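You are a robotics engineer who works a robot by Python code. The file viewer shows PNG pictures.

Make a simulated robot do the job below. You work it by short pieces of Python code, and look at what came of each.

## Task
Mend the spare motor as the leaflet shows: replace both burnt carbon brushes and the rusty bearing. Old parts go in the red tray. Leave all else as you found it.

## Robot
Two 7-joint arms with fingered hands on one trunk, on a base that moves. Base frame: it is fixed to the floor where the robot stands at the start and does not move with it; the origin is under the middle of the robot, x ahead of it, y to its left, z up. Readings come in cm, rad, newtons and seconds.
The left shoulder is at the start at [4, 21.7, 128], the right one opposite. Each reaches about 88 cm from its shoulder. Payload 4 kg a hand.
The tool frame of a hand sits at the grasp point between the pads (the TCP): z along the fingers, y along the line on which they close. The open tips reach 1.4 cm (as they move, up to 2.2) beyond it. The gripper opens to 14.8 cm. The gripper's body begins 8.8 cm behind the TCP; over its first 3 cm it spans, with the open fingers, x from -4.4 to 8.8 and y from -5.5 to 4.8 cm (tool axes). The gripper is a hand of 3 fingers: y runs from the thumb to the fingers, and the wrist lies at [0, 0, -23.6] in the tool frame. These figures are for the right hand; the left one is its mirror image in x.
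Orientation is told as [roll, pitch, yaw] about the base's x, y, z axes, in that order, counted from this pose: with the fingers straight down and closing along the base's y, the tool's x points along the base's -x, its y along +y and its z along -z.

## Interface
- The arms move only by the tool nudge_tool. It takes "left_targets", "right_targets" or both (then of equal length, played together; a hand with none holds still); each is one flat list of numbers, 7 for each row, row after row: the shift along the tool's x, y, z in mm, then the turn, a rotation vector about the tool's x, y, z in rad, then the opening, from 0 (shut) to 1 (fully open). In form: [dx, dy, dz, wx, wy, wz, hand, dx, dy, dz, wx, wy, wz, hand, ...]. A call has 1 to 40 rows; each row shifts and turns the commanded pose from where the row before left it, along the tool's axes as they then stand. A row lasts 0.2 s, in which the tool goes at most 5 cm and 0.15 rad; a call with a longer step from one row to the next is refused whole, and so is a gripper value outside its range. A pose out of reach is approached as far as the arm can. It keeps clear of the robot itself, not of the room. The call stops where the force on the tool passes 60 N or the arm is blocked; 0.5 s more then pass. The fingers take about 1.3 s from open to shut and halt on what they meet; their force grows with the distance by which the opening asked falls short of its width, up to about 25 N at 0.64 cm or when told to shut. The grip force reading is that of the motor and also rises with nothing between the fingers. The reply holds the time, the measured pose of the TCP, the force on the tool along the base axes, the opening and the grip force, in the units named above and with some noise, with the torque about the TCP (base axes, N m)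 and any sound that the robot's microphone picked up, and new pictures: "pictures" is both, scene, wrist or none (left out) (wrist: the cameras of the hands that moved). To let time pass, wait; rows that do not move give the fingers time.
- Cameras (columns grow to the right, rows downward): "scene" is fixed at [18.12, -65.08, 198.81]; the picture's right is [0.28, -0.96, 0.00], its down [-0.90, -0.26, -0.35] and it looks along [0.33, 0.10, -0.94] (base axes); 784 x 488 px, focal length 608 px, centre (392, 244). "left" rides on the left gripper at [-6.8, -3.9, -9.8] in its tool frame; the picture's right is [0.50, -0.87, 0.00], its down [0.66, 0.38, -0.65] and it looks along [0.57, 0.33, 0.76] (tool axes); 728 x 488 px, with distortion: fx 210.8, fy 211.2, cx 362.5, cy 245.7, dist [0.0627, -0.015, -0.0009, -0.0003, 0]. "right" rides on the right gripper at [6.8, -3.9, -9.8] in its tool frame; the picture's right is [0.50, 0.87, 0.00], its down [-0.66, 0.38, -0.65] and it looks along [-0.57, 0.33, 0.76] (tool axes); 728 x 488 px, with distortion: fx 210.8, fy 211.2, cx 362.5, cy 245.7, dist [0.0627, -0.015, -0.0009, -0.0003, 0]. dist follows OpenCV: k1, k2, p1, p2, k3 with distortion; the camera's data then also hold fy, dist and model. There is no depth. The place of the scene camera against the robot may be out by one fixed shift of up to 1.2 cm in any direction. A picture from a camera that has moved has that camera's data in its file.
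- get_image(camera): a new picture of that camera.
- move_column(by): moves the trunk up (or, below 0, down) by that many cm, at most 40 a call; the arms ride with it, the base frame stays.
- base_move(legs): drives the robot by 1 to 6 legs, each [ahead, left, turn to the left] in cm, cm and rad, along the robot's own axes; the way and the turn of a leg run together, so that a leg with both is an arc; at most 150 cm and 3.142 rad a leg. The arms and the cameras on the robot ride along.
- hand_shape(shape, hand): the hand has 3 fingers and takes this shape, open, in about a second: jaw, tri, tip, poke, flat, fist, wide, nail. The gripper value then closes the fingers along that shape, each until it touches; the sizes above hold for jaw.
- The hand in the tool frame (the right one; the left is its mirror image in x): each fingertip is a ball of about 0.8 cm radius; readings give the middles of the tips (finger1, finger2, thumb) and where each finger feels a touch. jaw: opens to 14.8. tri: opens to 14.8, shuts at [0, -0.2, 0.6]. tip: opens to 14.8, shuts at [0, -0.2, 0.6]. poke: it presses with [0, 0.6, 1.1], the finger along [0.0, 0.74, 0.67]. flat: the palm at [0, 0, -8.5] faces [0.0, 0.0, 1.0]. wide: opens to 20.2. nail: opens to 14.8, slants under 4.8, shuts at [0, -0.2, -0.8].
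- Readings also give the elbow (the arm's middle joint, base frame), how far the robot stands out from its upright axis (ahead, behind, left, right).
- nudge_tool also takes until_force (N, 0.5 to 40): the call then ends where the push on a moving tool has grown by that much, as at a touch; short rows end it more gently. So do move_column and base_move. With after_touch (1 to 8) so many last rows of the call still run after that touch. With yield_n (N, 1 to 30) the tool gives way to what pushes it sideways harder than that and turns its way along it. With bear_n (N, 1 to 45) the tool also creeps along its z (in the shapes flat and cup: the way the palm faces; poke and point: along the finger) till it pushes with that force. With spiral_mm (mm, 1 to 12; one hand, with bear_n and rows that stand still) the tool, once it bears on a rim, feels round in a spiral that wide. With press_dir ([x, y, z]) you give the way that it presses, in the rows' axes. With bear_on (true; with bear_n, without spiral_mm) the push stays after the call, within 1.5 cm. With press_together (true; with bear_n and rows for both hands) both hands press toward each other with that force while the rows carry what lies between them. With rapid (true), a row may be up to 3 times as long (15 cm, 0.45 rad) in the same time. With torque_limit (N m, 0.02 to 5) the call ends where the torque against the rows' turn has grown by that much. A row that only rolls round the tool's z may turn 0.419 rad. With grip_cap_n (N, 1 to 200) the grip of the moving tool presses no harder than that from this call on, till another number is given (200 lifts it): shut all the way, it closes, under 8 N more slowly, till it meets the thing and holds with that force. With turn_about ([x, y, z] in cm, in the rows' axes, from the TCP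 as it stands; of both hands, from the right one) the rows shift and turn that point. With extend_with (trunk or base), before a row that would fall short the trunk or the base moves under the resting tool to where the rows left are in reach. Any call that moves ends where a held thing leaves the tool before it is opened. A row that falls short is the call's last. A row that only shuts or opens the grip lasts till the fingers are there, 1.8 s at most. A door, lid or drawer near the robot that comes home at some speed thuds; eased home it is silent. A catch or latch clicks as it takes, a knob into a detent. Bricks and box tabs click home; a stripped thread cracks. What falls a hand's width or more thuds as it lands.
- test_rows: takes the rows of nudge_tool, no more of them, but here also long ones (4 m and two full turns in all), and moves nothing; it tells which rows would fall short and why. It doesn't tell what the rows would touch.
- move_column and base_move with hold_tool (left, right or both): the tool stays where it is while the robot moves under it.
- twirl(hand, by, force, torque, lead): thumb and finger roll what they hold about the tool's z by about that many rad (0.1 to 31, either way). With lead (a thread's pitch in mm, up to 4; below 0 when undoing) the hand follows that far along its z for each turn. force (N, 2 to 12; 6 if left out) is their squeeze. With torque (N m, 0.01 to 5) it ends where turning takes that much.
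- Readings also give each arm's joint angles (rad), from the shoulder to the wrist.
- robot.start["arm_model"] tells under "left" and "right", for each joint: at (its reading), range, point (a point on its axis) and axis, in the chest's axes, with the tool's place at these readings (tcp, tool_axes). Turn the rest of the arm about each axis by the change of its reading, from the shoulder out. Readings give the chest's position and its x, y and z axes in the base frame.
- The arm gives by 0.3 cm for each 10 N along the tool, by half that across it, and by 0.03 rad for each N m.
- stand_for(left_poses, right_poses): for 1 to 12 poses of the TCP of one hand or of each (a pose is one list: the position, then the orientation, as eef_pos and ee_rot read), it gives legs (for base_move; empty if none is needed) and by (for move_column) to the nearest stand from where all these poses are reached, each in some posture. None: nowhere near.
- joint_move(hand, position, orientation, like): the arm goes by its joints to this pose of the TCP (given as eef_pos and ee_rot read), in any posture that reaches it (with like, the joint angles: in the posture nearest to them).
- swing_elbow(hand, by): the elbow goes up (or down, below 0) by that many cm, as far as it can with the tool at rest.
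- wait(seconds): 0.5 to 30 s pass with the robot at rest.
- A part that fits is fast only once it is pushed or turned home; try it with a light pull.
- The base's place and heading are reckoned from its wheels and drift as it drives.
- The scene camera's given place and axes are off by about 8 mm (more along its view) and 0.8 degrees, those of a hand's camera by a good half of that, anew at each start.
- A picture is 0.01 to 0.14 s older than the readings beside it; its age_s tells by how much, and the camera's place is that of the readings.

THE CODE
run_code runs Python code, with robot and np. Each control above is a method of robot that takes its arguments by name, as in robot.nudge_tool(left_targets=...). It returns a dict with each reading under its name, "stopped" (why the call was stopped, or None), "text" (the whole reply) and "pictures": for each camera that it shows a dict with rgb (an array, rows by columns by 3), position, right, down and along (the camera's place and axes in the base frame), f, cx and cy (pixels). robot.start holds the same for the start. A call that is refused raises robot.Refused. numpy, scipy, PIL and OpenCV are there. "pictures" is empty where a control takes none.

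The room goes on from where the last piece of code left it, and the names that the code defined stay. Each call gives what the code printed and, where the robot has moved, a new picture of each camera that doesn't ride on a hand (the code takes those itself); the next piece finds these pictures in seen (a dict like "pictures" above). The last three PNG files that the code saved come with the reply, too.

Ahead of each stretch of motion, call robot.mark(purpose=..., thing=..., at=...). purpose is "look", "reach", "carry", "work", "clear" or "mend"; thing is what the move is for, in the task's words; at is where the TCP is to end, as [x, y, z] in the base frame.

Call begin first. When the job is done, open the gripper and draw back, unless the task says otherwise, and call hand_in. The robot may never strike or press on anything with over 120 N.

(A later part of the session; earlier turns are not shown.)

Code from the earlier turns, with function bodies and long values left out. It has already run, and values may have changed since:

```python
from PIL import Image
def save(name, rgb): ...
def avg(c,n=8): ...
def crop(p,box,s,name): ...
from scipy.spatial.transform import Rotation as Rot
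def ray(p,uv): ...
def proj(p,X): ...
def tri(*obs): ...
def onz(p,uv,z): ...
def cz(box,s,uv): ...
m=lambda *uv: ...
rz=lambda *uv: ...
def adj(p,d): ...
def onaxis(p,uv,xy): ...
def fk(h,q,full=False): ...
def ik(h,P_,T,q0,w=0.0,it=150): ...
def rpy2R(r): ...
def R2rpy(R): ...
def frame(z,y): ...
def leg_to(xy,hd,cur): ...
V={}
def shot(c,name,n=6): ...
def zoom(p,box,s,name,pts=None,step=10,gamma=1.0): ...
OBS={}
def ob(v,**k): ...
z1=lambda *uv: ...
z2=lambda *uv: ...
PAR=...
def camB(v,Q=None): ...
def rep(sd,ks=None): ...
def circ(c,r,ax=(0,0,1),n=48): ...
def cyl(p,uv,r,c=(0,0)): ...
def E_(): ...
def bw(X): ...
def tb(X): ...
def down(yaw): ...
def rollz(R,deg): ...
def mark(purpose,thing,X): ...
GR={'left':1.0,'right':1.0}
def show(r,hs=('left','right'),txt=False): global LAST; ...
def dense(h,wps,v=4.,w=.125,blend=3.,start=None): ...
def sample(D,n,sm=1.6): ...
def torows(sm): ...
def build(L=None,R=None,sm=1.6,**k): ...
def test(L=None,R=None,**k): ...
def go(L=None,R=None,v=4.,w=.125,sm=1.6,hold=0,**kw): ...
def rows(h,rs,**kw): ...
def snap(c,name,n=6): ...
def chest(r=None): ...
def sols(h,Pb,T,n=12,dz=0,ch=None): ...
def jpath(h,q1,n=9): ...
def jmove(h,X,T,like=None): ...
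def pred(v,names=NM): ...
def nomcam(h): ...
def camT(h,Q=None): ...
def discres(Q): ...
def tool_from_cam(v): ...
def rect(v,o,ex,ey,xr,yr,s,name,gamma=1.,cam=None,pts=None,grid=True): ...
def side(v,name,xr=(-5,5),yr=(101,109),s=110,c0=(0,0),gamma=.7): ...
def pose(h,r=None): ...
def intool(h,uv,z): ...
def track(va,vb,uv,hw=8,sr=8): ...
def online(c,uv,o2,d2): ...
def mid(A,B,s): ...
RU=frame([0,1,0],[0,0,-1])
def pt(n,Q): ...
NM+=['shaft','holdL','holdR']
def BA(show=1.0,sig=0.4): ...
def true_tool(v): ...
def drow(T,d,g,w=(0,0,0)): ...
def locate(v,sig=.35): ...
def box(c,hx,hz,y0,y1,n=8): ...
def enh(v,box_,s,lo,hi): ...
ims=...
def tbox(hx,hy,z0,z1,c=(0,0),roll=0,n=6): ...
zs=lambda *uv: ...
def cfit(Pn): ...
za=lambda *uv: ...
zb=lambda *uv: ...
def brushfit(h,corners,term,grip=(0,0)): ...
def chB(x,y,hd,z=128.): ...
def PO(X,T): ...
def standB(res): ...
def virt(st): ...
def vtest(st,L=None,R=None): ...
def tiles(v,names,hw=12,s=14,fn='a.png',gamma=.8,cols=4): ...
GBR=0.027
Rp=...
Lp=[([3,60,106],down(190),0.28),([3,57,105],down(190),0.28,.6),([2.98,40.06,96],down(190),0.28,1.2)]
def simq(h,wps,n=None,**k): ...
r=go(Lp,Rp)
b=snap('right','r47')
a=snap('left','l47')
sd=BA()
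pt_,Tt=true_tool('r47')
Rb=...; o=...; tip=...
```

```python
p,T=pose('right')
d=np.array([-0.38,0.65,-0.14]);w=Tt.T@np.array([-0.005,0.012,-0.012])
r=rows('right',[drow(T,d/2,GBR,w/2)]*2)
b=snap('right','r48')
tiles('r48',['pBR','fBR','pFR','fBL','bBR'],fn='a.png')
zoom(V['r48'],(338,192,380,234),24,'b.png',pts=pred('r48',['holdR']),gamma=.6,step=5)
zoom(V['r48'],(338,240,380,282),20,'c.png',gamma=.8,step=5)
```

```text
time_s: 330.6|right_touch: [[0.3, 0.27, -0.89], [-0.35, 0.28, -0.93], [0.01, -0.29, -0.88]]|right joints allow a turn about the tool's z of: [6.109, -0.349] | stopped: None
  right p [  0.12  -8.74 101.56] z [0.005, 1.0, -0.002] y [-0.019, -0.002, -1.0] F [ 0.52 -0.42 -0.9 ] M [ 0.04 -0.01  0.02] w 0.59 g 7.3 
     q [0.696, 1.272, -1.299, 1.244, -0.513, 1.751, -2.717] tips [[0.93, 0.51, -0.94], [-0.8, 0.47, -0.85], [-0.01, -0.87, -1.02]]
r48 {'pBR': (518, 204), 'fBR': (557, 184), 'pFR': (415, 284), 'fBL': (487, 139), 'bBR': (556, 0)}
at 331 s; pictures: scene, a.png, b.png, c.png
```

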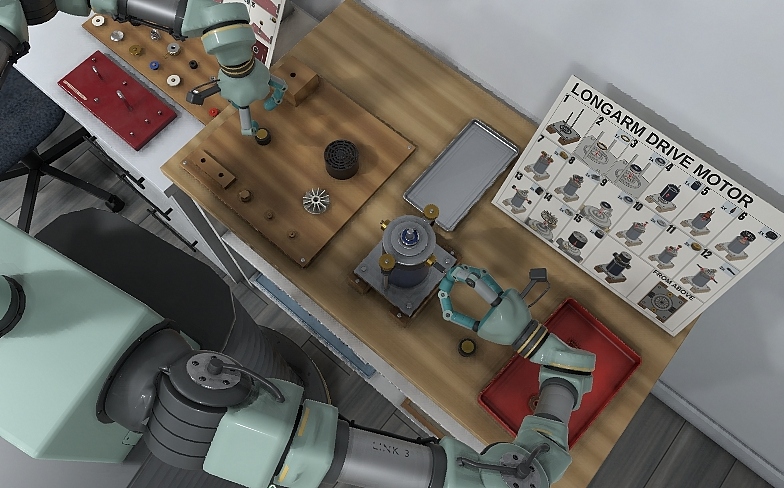

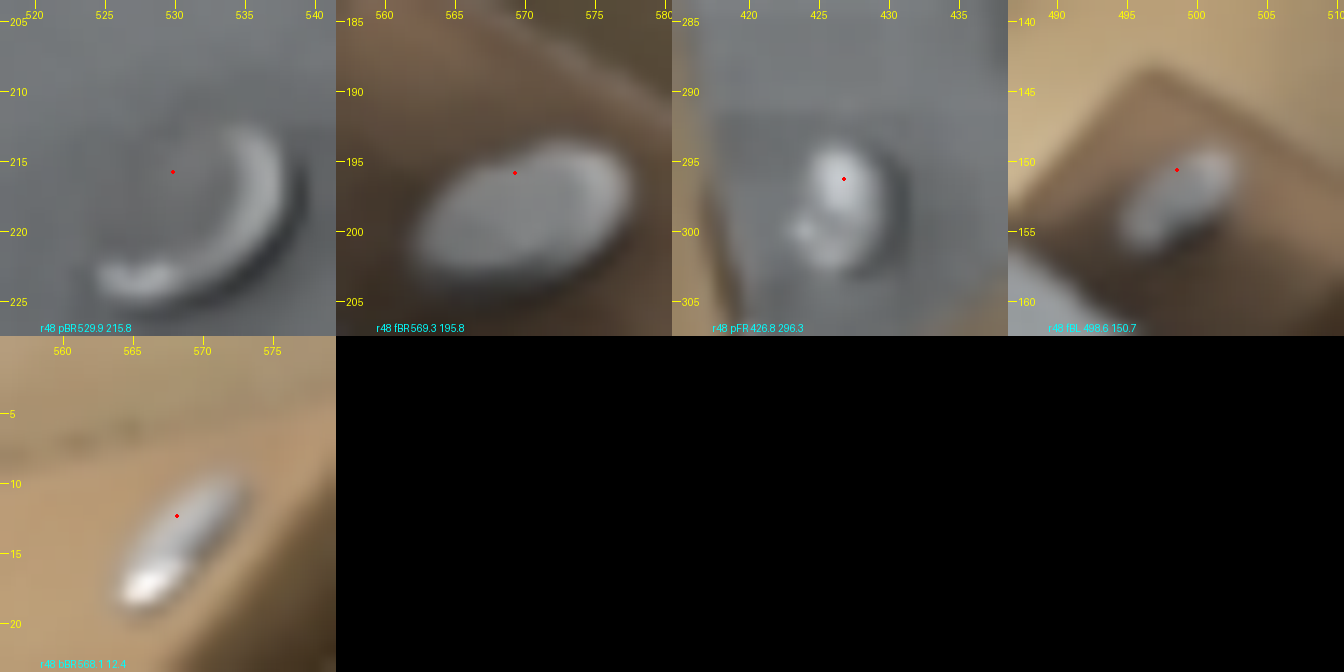

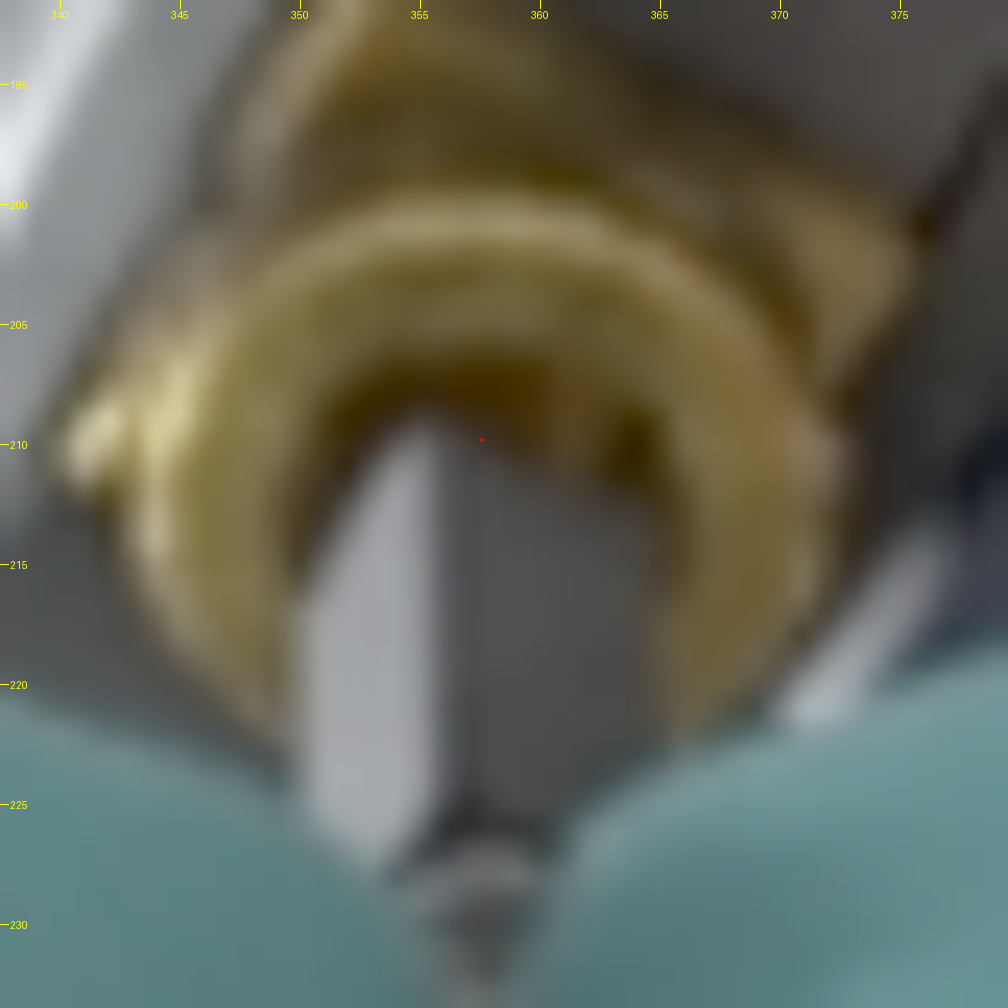

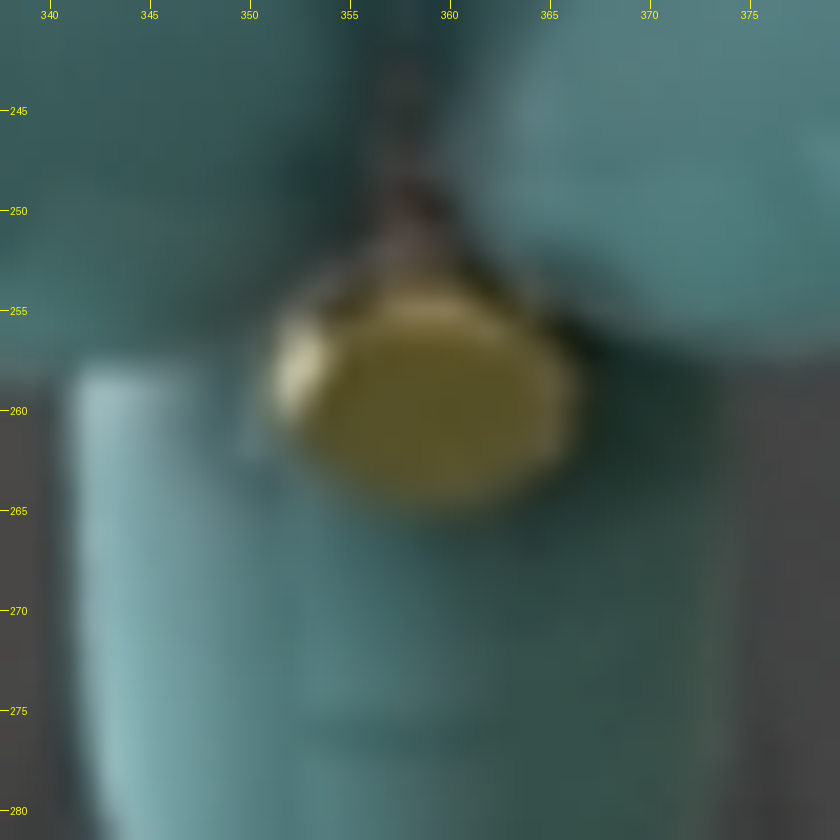

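```python
ob('r48',holdR=(357.6,213.0),pBR=(529.7,217.4),fBR=(569.7,198.1),pFR=(426.3,297.8),fBL=(498.6,152.6),bBR=(568.5,13.9))
pt_,Tt=locate('r48')
Rb,o,tip=brushfit('right',[((1,-1),(355.5,208.9)),((1,1),(365.0,212.5)),((-1,-1),(350.1,216.4))],(359.0,260.0),grip=(0.0,0.04))
print('bench term',pt_+Tt@o,'tip',pt_+Tt@tip,'axes',(Tt@Rb).round(3))
```

```text
r48 n [0.15 0.04 0.03] [ 0.08  0.02 -0.  ] res [-0.1 -0.9  0.2  0.7 -0.3  0.1  0.6  0.2  0.1 -0.3 -0.2 -0. ] tool [  0.05  -8.47 101.57]
term [ 0.04  0.12 -1.82] tip [-0.05 -0.01  2.78] rot deg [ 1.58 -1.08 -0.82] res [-0.6 -1.8  0.4  0.9 -0.1  0.8 -0.8  0.   0.8  1.7  0.3 -0.2 -0.1]
bench term [  0.08 -10.29 101.45] tip [  0.03  -5.7  101.58] axes [[ 1.   -0.01 -0.01]
 [ 0.01  0.03  1.  ]
 [-0.01 -1.    0.03]]
at 331 s; pictures: none, as the robot has not moved
```

```python
mark('work','right new carbon brush',[0,-5.38,101.6])
p,T=pose('right')
w=Tt.T@np.array([-0.025,0,0])
rs=[drow(T,[-0.03,0.3,0.07],GBR,w)]+[[0,0,0,0,0,0,GBR] for _ in range(7)]
T2=T@Rot.from_rotvec(w).as_matrix()
for i in range(1,8):rs[i]=drow(T2,[0,2.78/7,0],GBR)
r=rows('right',rs,until_force=2)
b=snap('right','r49');s=snap('scene','s49')
zoom(b,(300,170,420,290),8,'a.png',pts=pred('r49',['holdR']),gamma=.7)
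zoom(s,(400,235,470,295),14,'b.png')
```

```text
time_s: 333.0|right_touch: [[0.3, 0.31, -0.88], [-0.28, 0.34, -0.97], [-0.02, -0.33, -0.85]]|right joints allow a turn about the tool's z of: [5.934, -0.349] | stopped: None
  right p [ -0.02  -5.5  101.62] z [0.003, 1.0, -0.027] y [-0.013, -0.027, -1.0] F [-0.25  0.55  0.  ] M [0.02 0.04 0.  ] w 0.59 g 7.2 
     q [0.763, 1.286, -1.37, 1.372, -0.435, 1.578, -2.651] tips [[0.93, 0.51, -0.94], [-0.8, 0.47, -0.85], [-0.01, -0.87, -1.02]]
at 333 s; pictures: scene, a.png, b.png
```

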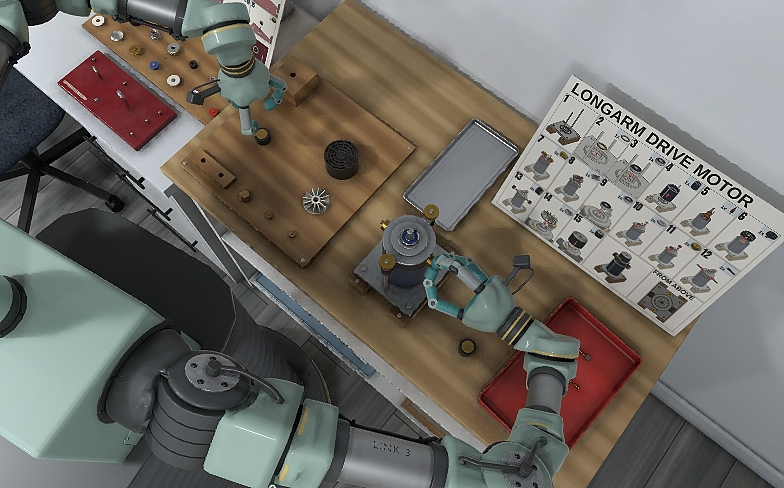

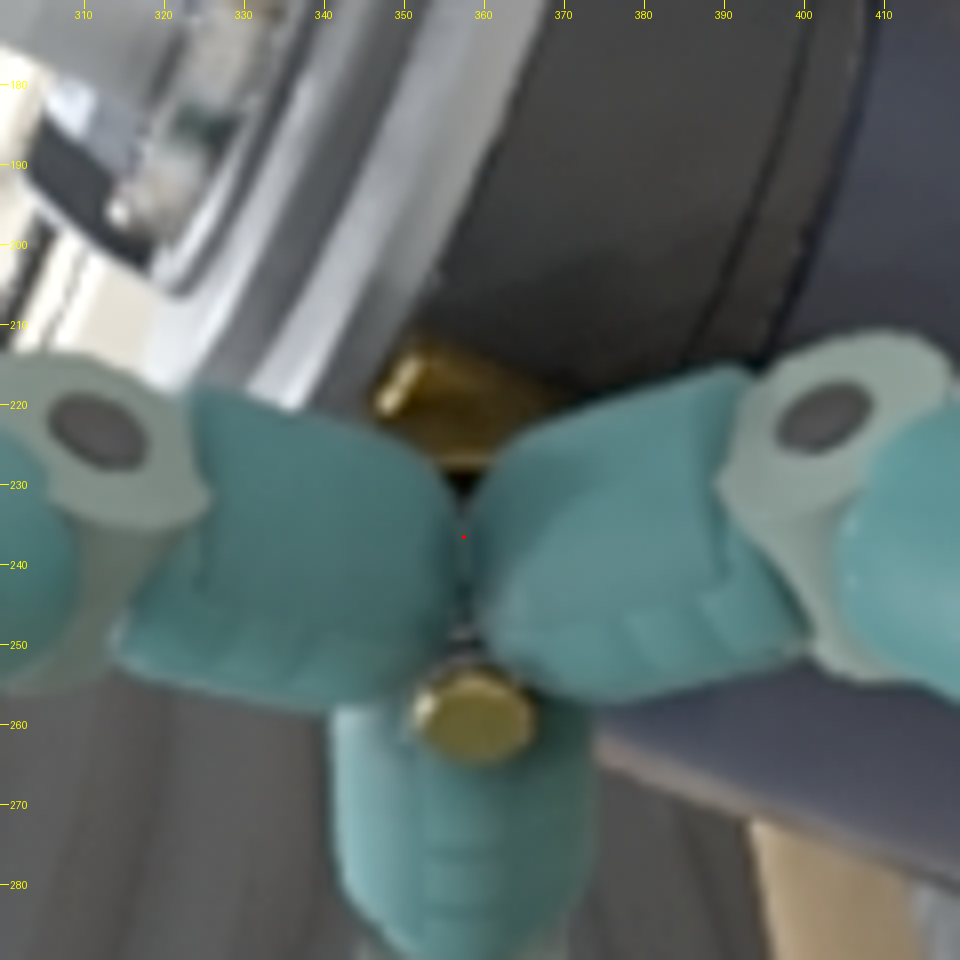

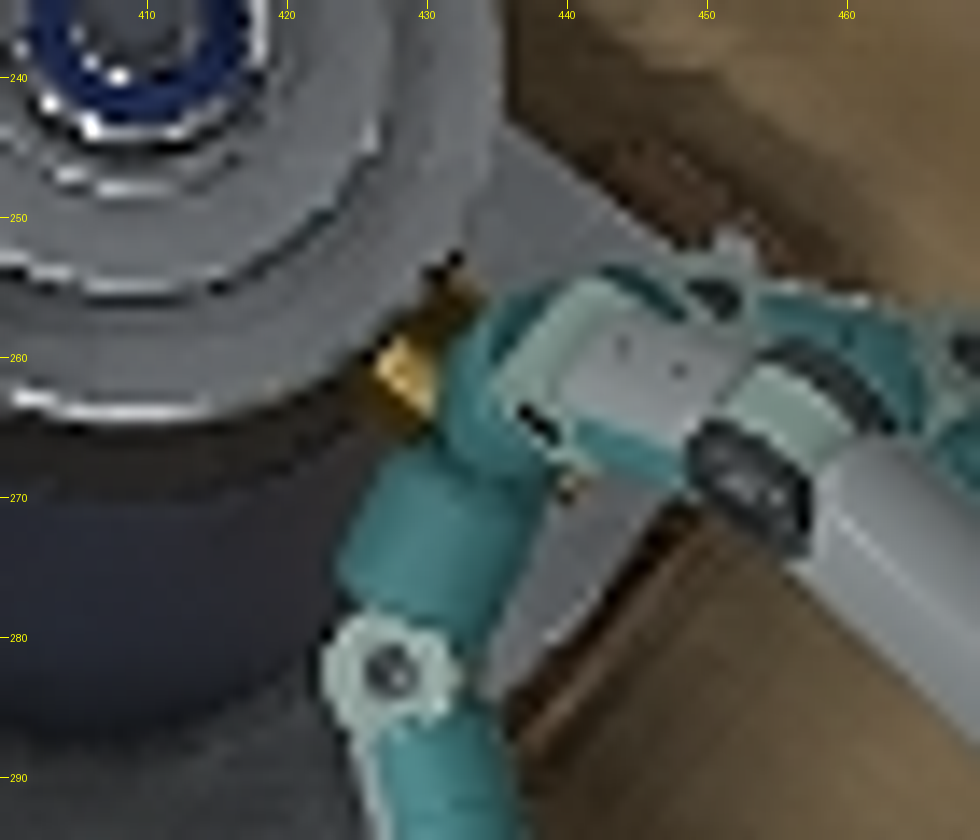

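```python
p,T=pose('right')
mark('work','right new carbon brush',[0,-5.85,101.58])
r=rows('right',[[0,0,0,0,0,0,0.09],drow(T,[0,-1.1,0],0.09),drow(T,[0,-1.0,0],0.09),[0,0,0,0,0,0,0.0]])
b=snap('right','r50');zoom(b,(300,170,420,290),8,'a.png',gamma=.7)
if r['right_gripper_width']<0.2:
    r=rows('right',[drow(T,[0,0.27,0],0.0)]*6,until_force=3)
    b=snap('right','r51');zoom(b,(300,170,420,290),8,'b.png',gamma=.7,pts=pred('r51',['holdR']))
```

```text
time_s: 335.8|right joints allow a turn about the tool's z of: [6.109, -0.349] | stopped: None
  right p [ -0.01  -7.65 101.63] z [0.003, 1.0, -0.027] y [-0.013, -0.027, -1.0] F [ 0.26 -0.1  -1.2 ] M [ 0.03 -0.01 -0.03] w 0.0 g 11.9 
     q [0.754, 1.293, -1.365, 1.309, -0.473, 1.669, -2.688] tips [[0.57, 0.39, -0.85], [-0.59, 0.41, -0.74], [-0.02, -0.65, -0.79]]
time_s: 337.9|right joints allow a turn about the tool's z of: [5.934, -0.349]|stopped in row 6 (right hand): the force on the tool changed by as much as was asked; the commanded pose now lies on the row's line, as far along as the tool got | stopped: stopped in row 6 (right hand): the force on the tool changed by as much as was asked; the commanded pose now lies on the row's line, as far along as the tool got
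  right p [  0.01  -6.1  101.54] z [0.003, 1.0, -0.027] y [-0.013, -0.027, -1.0] F [-0.33 -1.46  0.6 ] M [ 0.01 -0.01  0.01] w 0.0 g 11.7 
     q [0.752, 1.286, -1.356, 1.354, -0.45, 1.6, -2.656] tips [[0.57, 0.39, -0.85], [-0.59, 0.41, -0.74], [-0.02, -0.65, -0.79]]
at 339 s; pictures: scene, a.png, b.png
```

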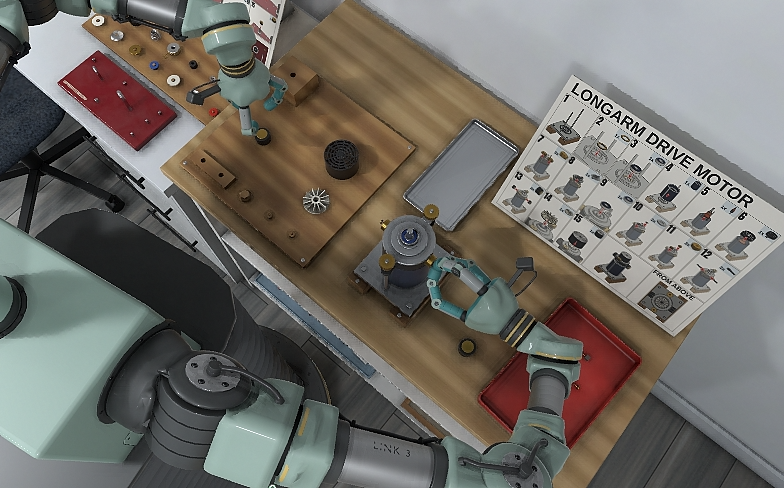

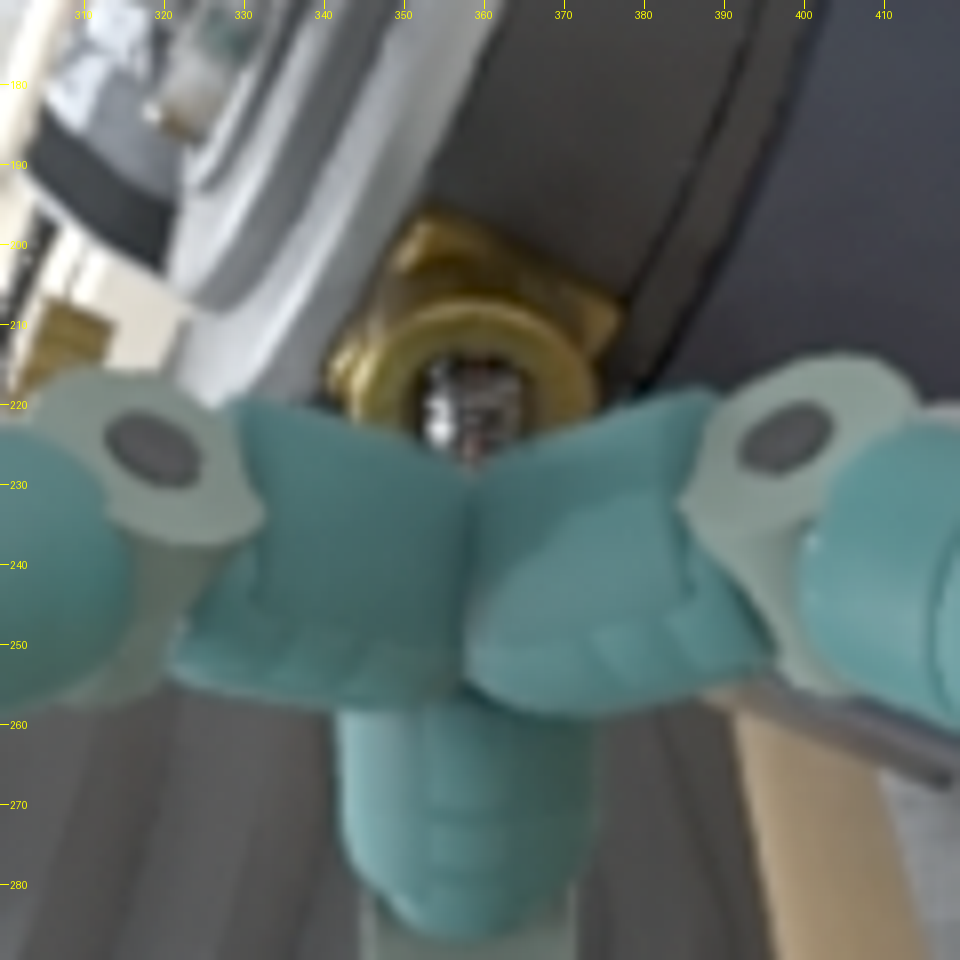

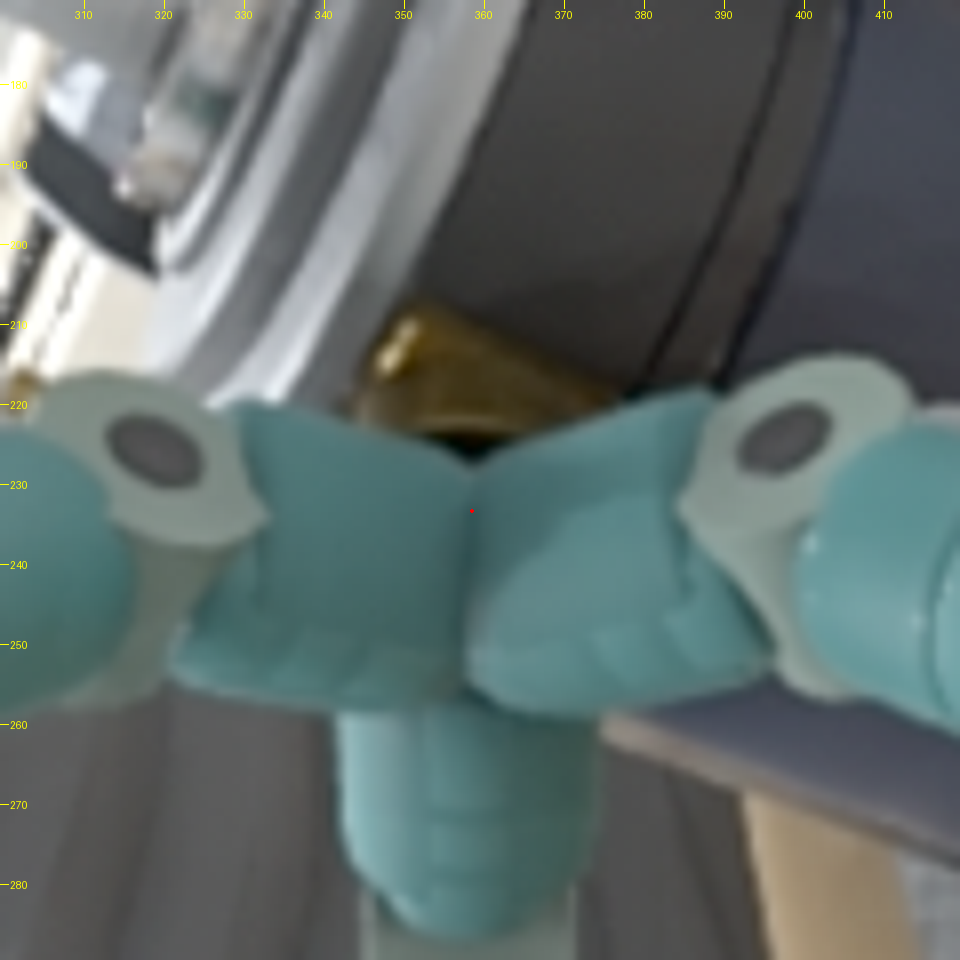

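```python
mark('reach','brush caps',[-4.02,-17.96,87.89])
Rp=[([0,-9.5,101.7],RU,0.0,2.5),([-2.5,-16,100],mid(RU,down(180),.45),0.2),([-4.02,-17.96,95],down(180),0.3)]
test(None,Rp)
r=go(None,Rp)
r=robot.hand_shape(shape='tip',hand='right');GR['right']=1.
r=robot.hand_shape(shape='tip',hand='left');GR['left']=1.;show(r)
b=snap('right','r52');a=snap('left','l52');s=snap('scene','s52')
zoom(b,(0,0,728,488),2,'a.png',pts=pred('r52',NM),step=50)
def capview(v,X,zs,fn):
    ims=[rect(v,[0,0,z],[1,0,0],[0,1,0],(X[0]-2.5,X[0]+2.5),(X[1]-2.5,X[1]+2.5),100,None,.7) for z in zs]
    return ims
i1=capview('r52',(-4,-18),[87.85],None)+capview('l52',(3,40),[88.97],None)
o=Image.new('RGB',(1000,500));o.paste(i1[0],(0,0));o.paste(i1[1],(500,0));o.save('b.png')
zoom(s,(365,205,455,285),12,'c.png')
```

```text
16 rows: every row is in reach
right fingertips at the last pose, as now bent (base frame): [[43.4, -75.4, 95.9], [42.4, -74.9, 95.8], [43.3, -74.2, 95.8]]
time_s: 342.9|right joints allow a turn about the tool's z of: [4.363, -1.745] | stopped: None
  right p [ -4.1  -18.09  95.04] z [-0.003, -0.004, -1.0] y [0.0, -1.0, 0.004] F [ 0.74 -0.43  0.7 ] M [ 0.01  0.03 -0.03] w 4.26 g 0.1 
     q [0.991, 1.464, -1.25, 2.047, -2.244, 1.644, -1.292] tips [[2.61, 1.48, -0.83], [-2.55, 1.47, -0.82], [-0.02, -2.94, -0.76]]
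time_s: 344.7 | stopped: None
  left p [ 3.32 40.04 96.  ] z [-0.0, -0.003, -1.0] y [0.174, -0.985, 0.003] F [ 0.53 -0.2   0.1 ] M [ 0.03 -0.03 -0.02] w 14.49 g 0.0 
     q [1.642, 0.405, -1.95, 1.585, -1.922, 1.442, 2.306] tips [[-7.01, 4.17, 0.61], [7.0, 4.09, 0.64], [-0.08, -8.08, 0.73]]
  right p [ -4.09 -18.09  95.04] z [-0.002, -0.006, -1.0] y [0.001, -1.0, 0.006] F [-0.23 -0.21  0.5 ] M [-0.03 -0.01  0.  ] w 14.67 g 0.0 
     q [0.991, 1.464, -1.25, 2.047, -2.244, 1.644, -1.292] tips [[7.05, 4.11, 0.62], [-7.13, 3.99, 0.57], [-0.04, -8.24, 0.64]]
at 345 s; pictures: scene, a.png, b.png, c.png
```

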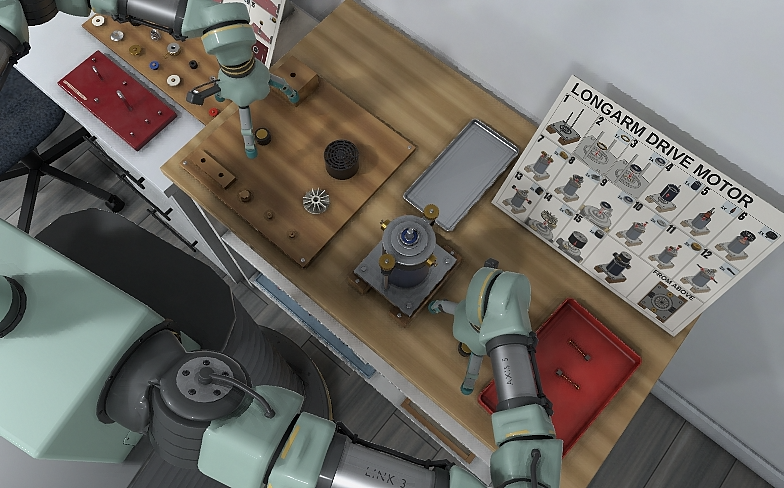

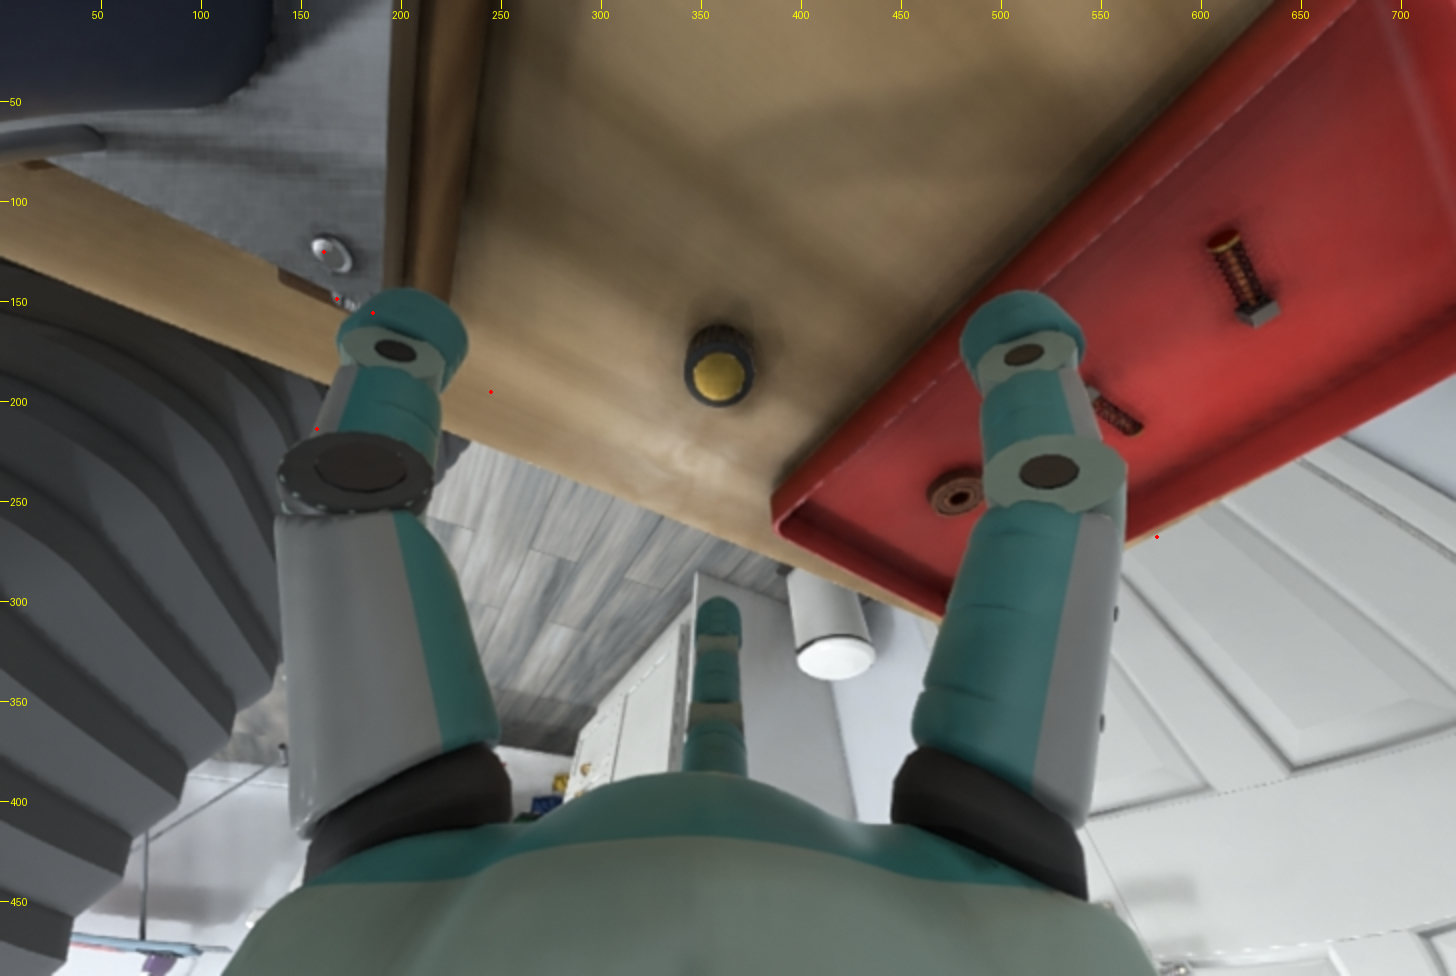

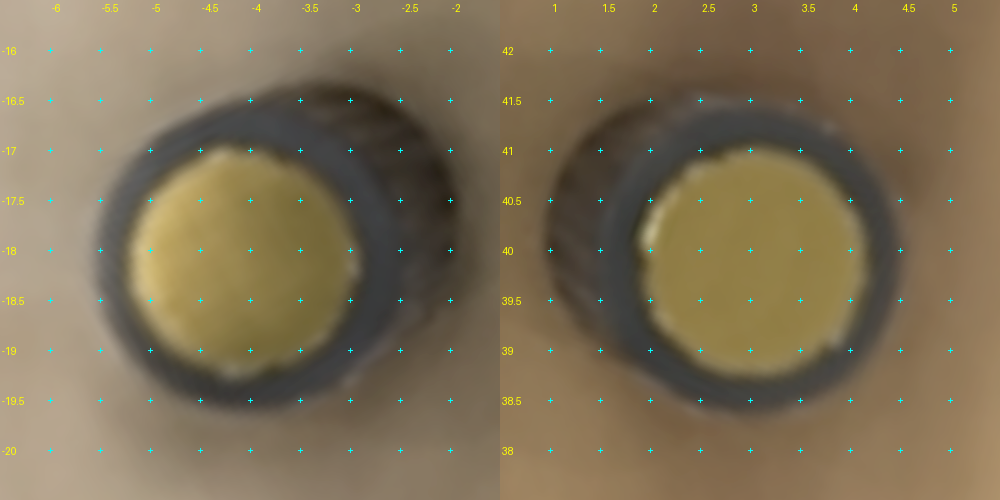

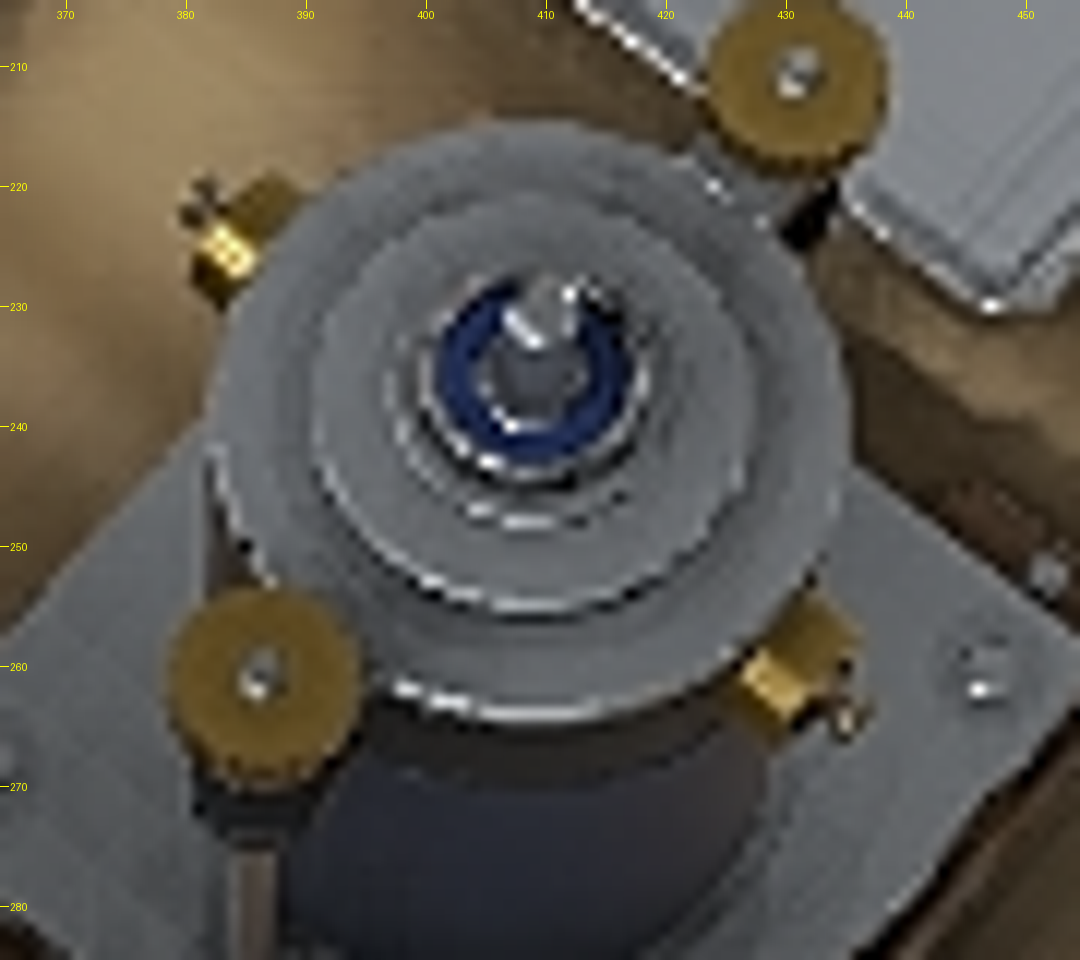

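```python
for n in['pFR','pFL','pBR','rodF','rodB','shaft']:
    print(n,track('s40','s52',pred('s40',[n])[0],6,4))
print(pred('s52',['termL','termR']))
for v,h,X in(('r52','right',[-4.07,-18.1,87.85]),('l52','left',[3.0,39.9,88.97])):
    p,T=true_tool(v);print(h,p,np.array(X)-p,pose(h)[0])
print([ (v,n,uv) for (v,n),uv in OBS.items() if n.startswith('term') or n.startswith('cap')])
ims=[]
for v in ['s7','s8','s9','s52']:
    zoom(V[v],(372,210,444,275),7,'a.png',pts=pred('s52',['termL','termR']));ims.append(Image.open('a.png').copy())
o=Image.new('RGB',(1008,910))
for i,im in enumerate(ims):o.paste(im,((i%2)*504,(i//2)*455))
o.save('a.png')
```

```text
Traceback (most recent call last):
  File "code114", line 2, in <module>
    print(n,track('s40','s52',pred('s40',[n])[0],6,4))
            ~~~~~^^^^^^^^^^^^^^^^^^^^^^^^^^^^^^^^^^^^
  File "code34", line 4, in track
    T=cv2.resize(cv2.getRectSubPix(cv2.cvtColor(A,cv2.COLOR_RGB2GRAY),(2*hw+1,2*hw+1),tuple(map(float,uv))),None,fx=up,fy=up,interpolation=cv2.INTER_CUBIC)
                                                                                            ~~~^^^^^^^^^^
TypeError: 'numpy.float64' object is not iterable
at 345 s; pictures: none, as the robot has not moved
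```

```python
for n in['pFR','pFL','pBR','rodF','rodB','shaft']:
    print(n,track('s40','s52',np.ravel(pred('s40',[n])),6,4))
for v,h,X in(('r52','right',[-4.07,-18.1,87.85]),('l52','left',[3.0,39.9,88.97])):
    p,T=true_tool(v);print(h,p,np.array(X)-p,pose(h)[0])
ims=[]
for v in ['s7','s8','s9','s52']:
    zoom(V[v],(372,210,444,275),7,'a.png',pts=pred('s52',['termL','termR']));ims.append(Image.open('a.png').copy())
o=Image.new('RGB',(1008,910))
for i,im in enumerate(ims):o.paste(im,((i%2)*504,(i//2)*455))
o.save('a.png')
```

```text
pFR (array([-0.17,  0.17]), 0.811)
pFL (array([ 0.83, -0.5 ]), 0.672)
pBR (array([-0.17,  0.  ]), 0.96)
rodF (array([0., 0.]), 0.909)
rodB (array([0., 0.]), 0.967)
shaft (array([-0.17,  0.  ]), 0.885)
right [ -3.96 -17.99  95.05] [-0.11 -0.11 -7.2 ] [ -3.96 -17.99  95.05]
left [ 3.08 40.23 95.91] [-0.08 -0.33 -6.94] [ 3.08 40.23 95.91]
at 345 s; pictures: a.png
```

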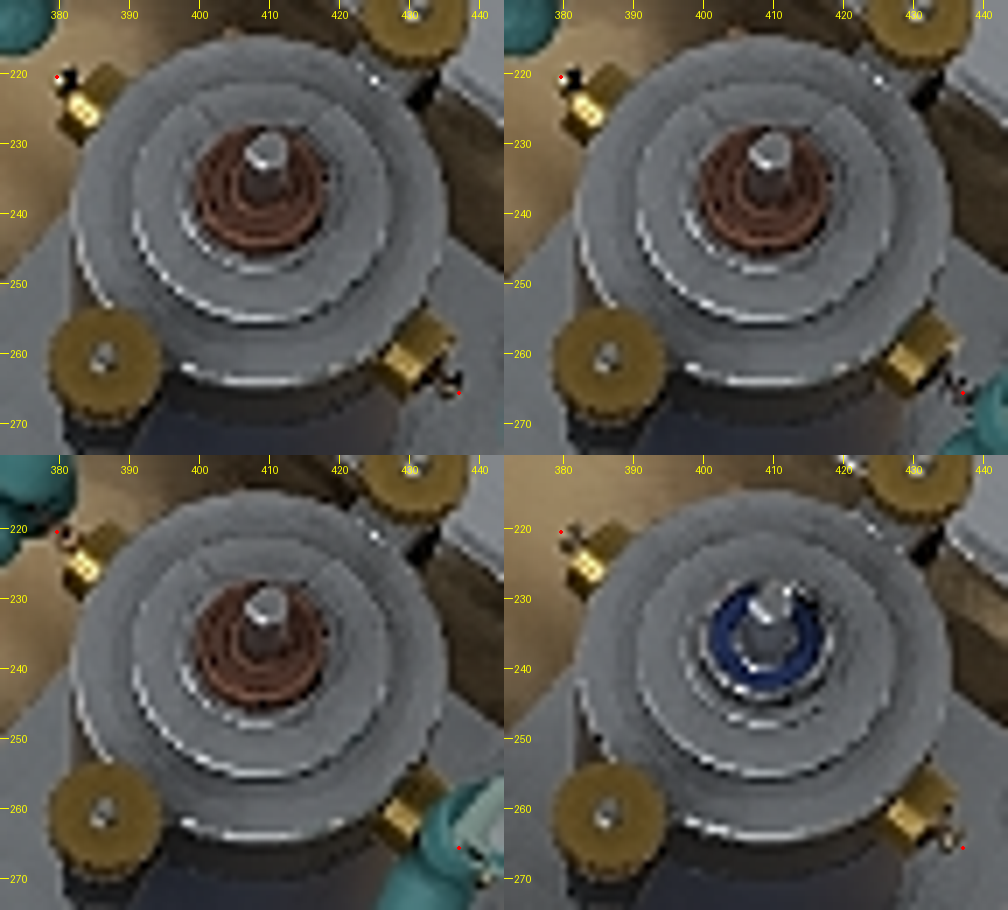

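```python
XL=np.array([3.0,39.9,89.03]);XR=np.array([-4.07,-18.1,87.9])
Lp=[(XL+[0,0,3.2],down(190),0.36),(XL,down(190),0.28,1.5)]
Rp=[(XR+[0,0,3.2],down(180),0.36),(XR,down(180),0.28,1.5)]
r=go(Lp,Rp)
b=snap('right','r53');a=snap('left','l53')
ims=[]
for v,X in(('r53',XR),('l53',XL)):
    p,T=true_tool(v);print(v,p)
    ims.append(rect(v,[p[0],p[1],X[2]-0.05],[1,0,0],[0,1,0],(-3,3),(-3,3),90,None,.7))
o=Image.new('RGB',(1080,540));o.paste(ims[0],(0,0));o.paste(ims[1],(540,0));o.save('a.png')
```

```text
time_s: 347.1|left joints allow a turn about the tool's z of: [5.411, -1.222]|right joints allow a turn about the tool's z of: [4.189, -1.745] | stopped: None
  left p [ 3.21 39.84 89.13] z [-0.0, -0.003, -1.0] y [0.174, -0.985, 0.003] F [ 0.24 -0.77 -0.9 ] M [-0.05 -0.02 -0.01] w 4.43 g 2.7 
     q [1.515, 0.374, -1.967, 1.508, -1.986, 1.354, 2.334] tips [[-2.35, 1.4, 0.57], [2.42, 1.4, 0.59], [0.02, -3.14, 0.6]]
  right p [ -4.28 -18.15  87.94] z [0.001, 0.001, -1.0] y [-0.005, -1.0, -0.001] F [-0.32 -0.26 -1.3 ] M [-0.04  0.02  0.01] w 4.28 g 0.1 
     q [0.953, 1.412, -1.417, 1.969, -2.255, 1.407, -1.18] tips [[2.27, 1.42, 0.59], [-2.33, 1.34, 0.61], [0.05, -3.14, 0.54]]
r53 [ -4.37 -18.09  87.89]
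l53 [ 3.2  39.93 89.11]
at 347 s; pictures: scene, a.png
```

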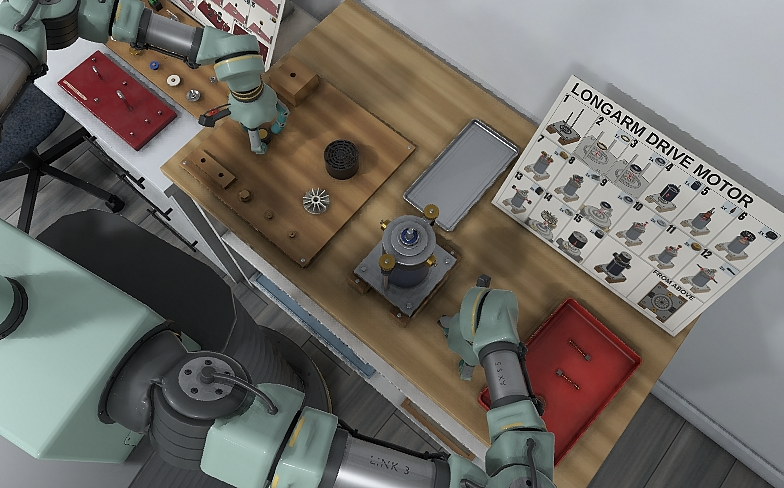

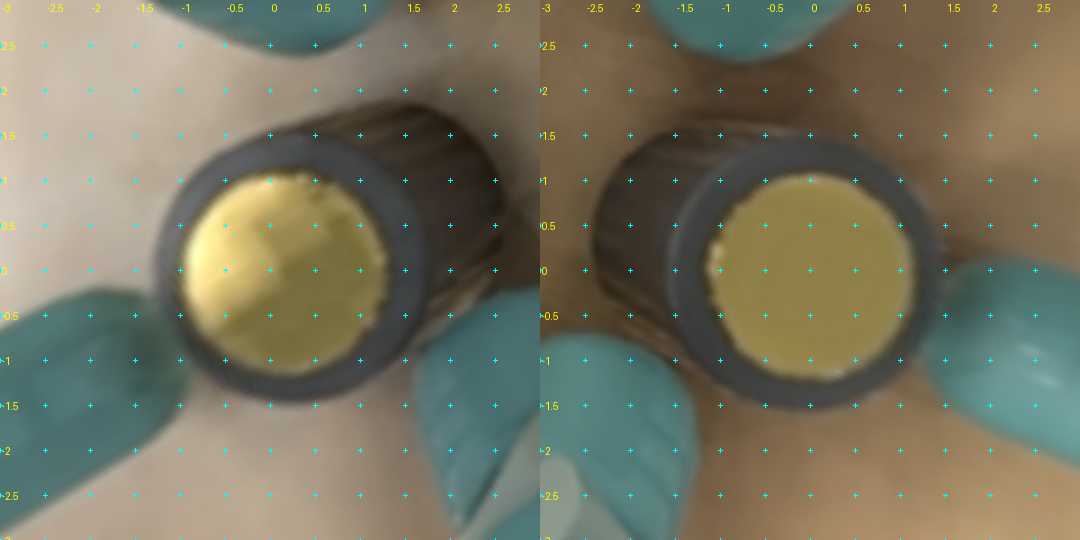

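```python
def both(rl,rr,**kw):
    r=robot.nudge_tool(left_targets=[float(x) for row in rl for x in row],right_targets=[float(x) for row in rr for x in row],**kw);GR['left']=float(rl[-1][6]);GR['right']=float(rr[-1][6]);return show(r)
r=both([[0,0,0,0,0,0,0.1]],[[0,0,0,0,0,0,0.1]],grip_cap_n=10)
b=snap('right','r54');a=snap('left','l54')
def capT(v,z=0.05,s=110):
    return rect(v,[0,0,z],[1,0,0],[0,1,0],(-2.6,2.6),(-2.6,2.6),s,None,.7,cam=camT(V[v]['cam']))
def pair(i1,i2,fn):
    o=Image.new('RGB',(i1.width+i2.width,max(i1.height,i2.height)));o.paste(i1,(0,0));o.paste(i2,(i1.width,0));o.save(fn)
pair(capT('l54'),capT('r54'),'a.png')
```

```text
time_s: 348.2|left_mean force: [0.06, -0.17, 0.52]|left_touch: [[-1.18, 0.68, 0.49], [1.32, 0.67, 0.52], [0.13, -1.64, 0.48]]|right_mean force: [0.08, -0.03, 0.28]|right_touch: [[1.32, 0.74, 0.53], [-1.31, 0.69, 0.47], [0.07, -1.57, 0.58]]|left joints allow a turn about the tool's z of: [5.411, -1.222]|right joints allow a turn about the tool's z of: [4.189, -1.745] | stopped: None
  left p [ 3.22 39.84 89.09] z [-0.0, -0.003, -1.0] y [0.174, -0.985, 0.003] F [-0.43  0.47 -0.1 ] M [ 0.01 -0.01  0.01] w 2.86 g 10.4 
     q [1.515, 0.374, -1.967, 1.508, -1.986, 1.354, 2.334] tips [[-1.66, 0.88, 0.57], [1.68, 1.0, 0.62], [-0.03, -2.1, 0.45]]
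  right p [ -4.33 -18.22  87.84] z [-0.001, 0.001, -1.0] y [-0.004, -1.0, -0.001] F [-0.21  0.23  0.6 ] M [ 0.02 -0.01  0.02] w 2.79 g 10.2 
     q [0.955, 1.41, -1.417, 1.967, -2.255, 1.408, -1.183] tips [[1.8, 1.11, 0.52], [-1.71, 1.02, 0.53], [-0.02, -2.13, 0.5]]
at 348 s; pictures: scene, a.png
```

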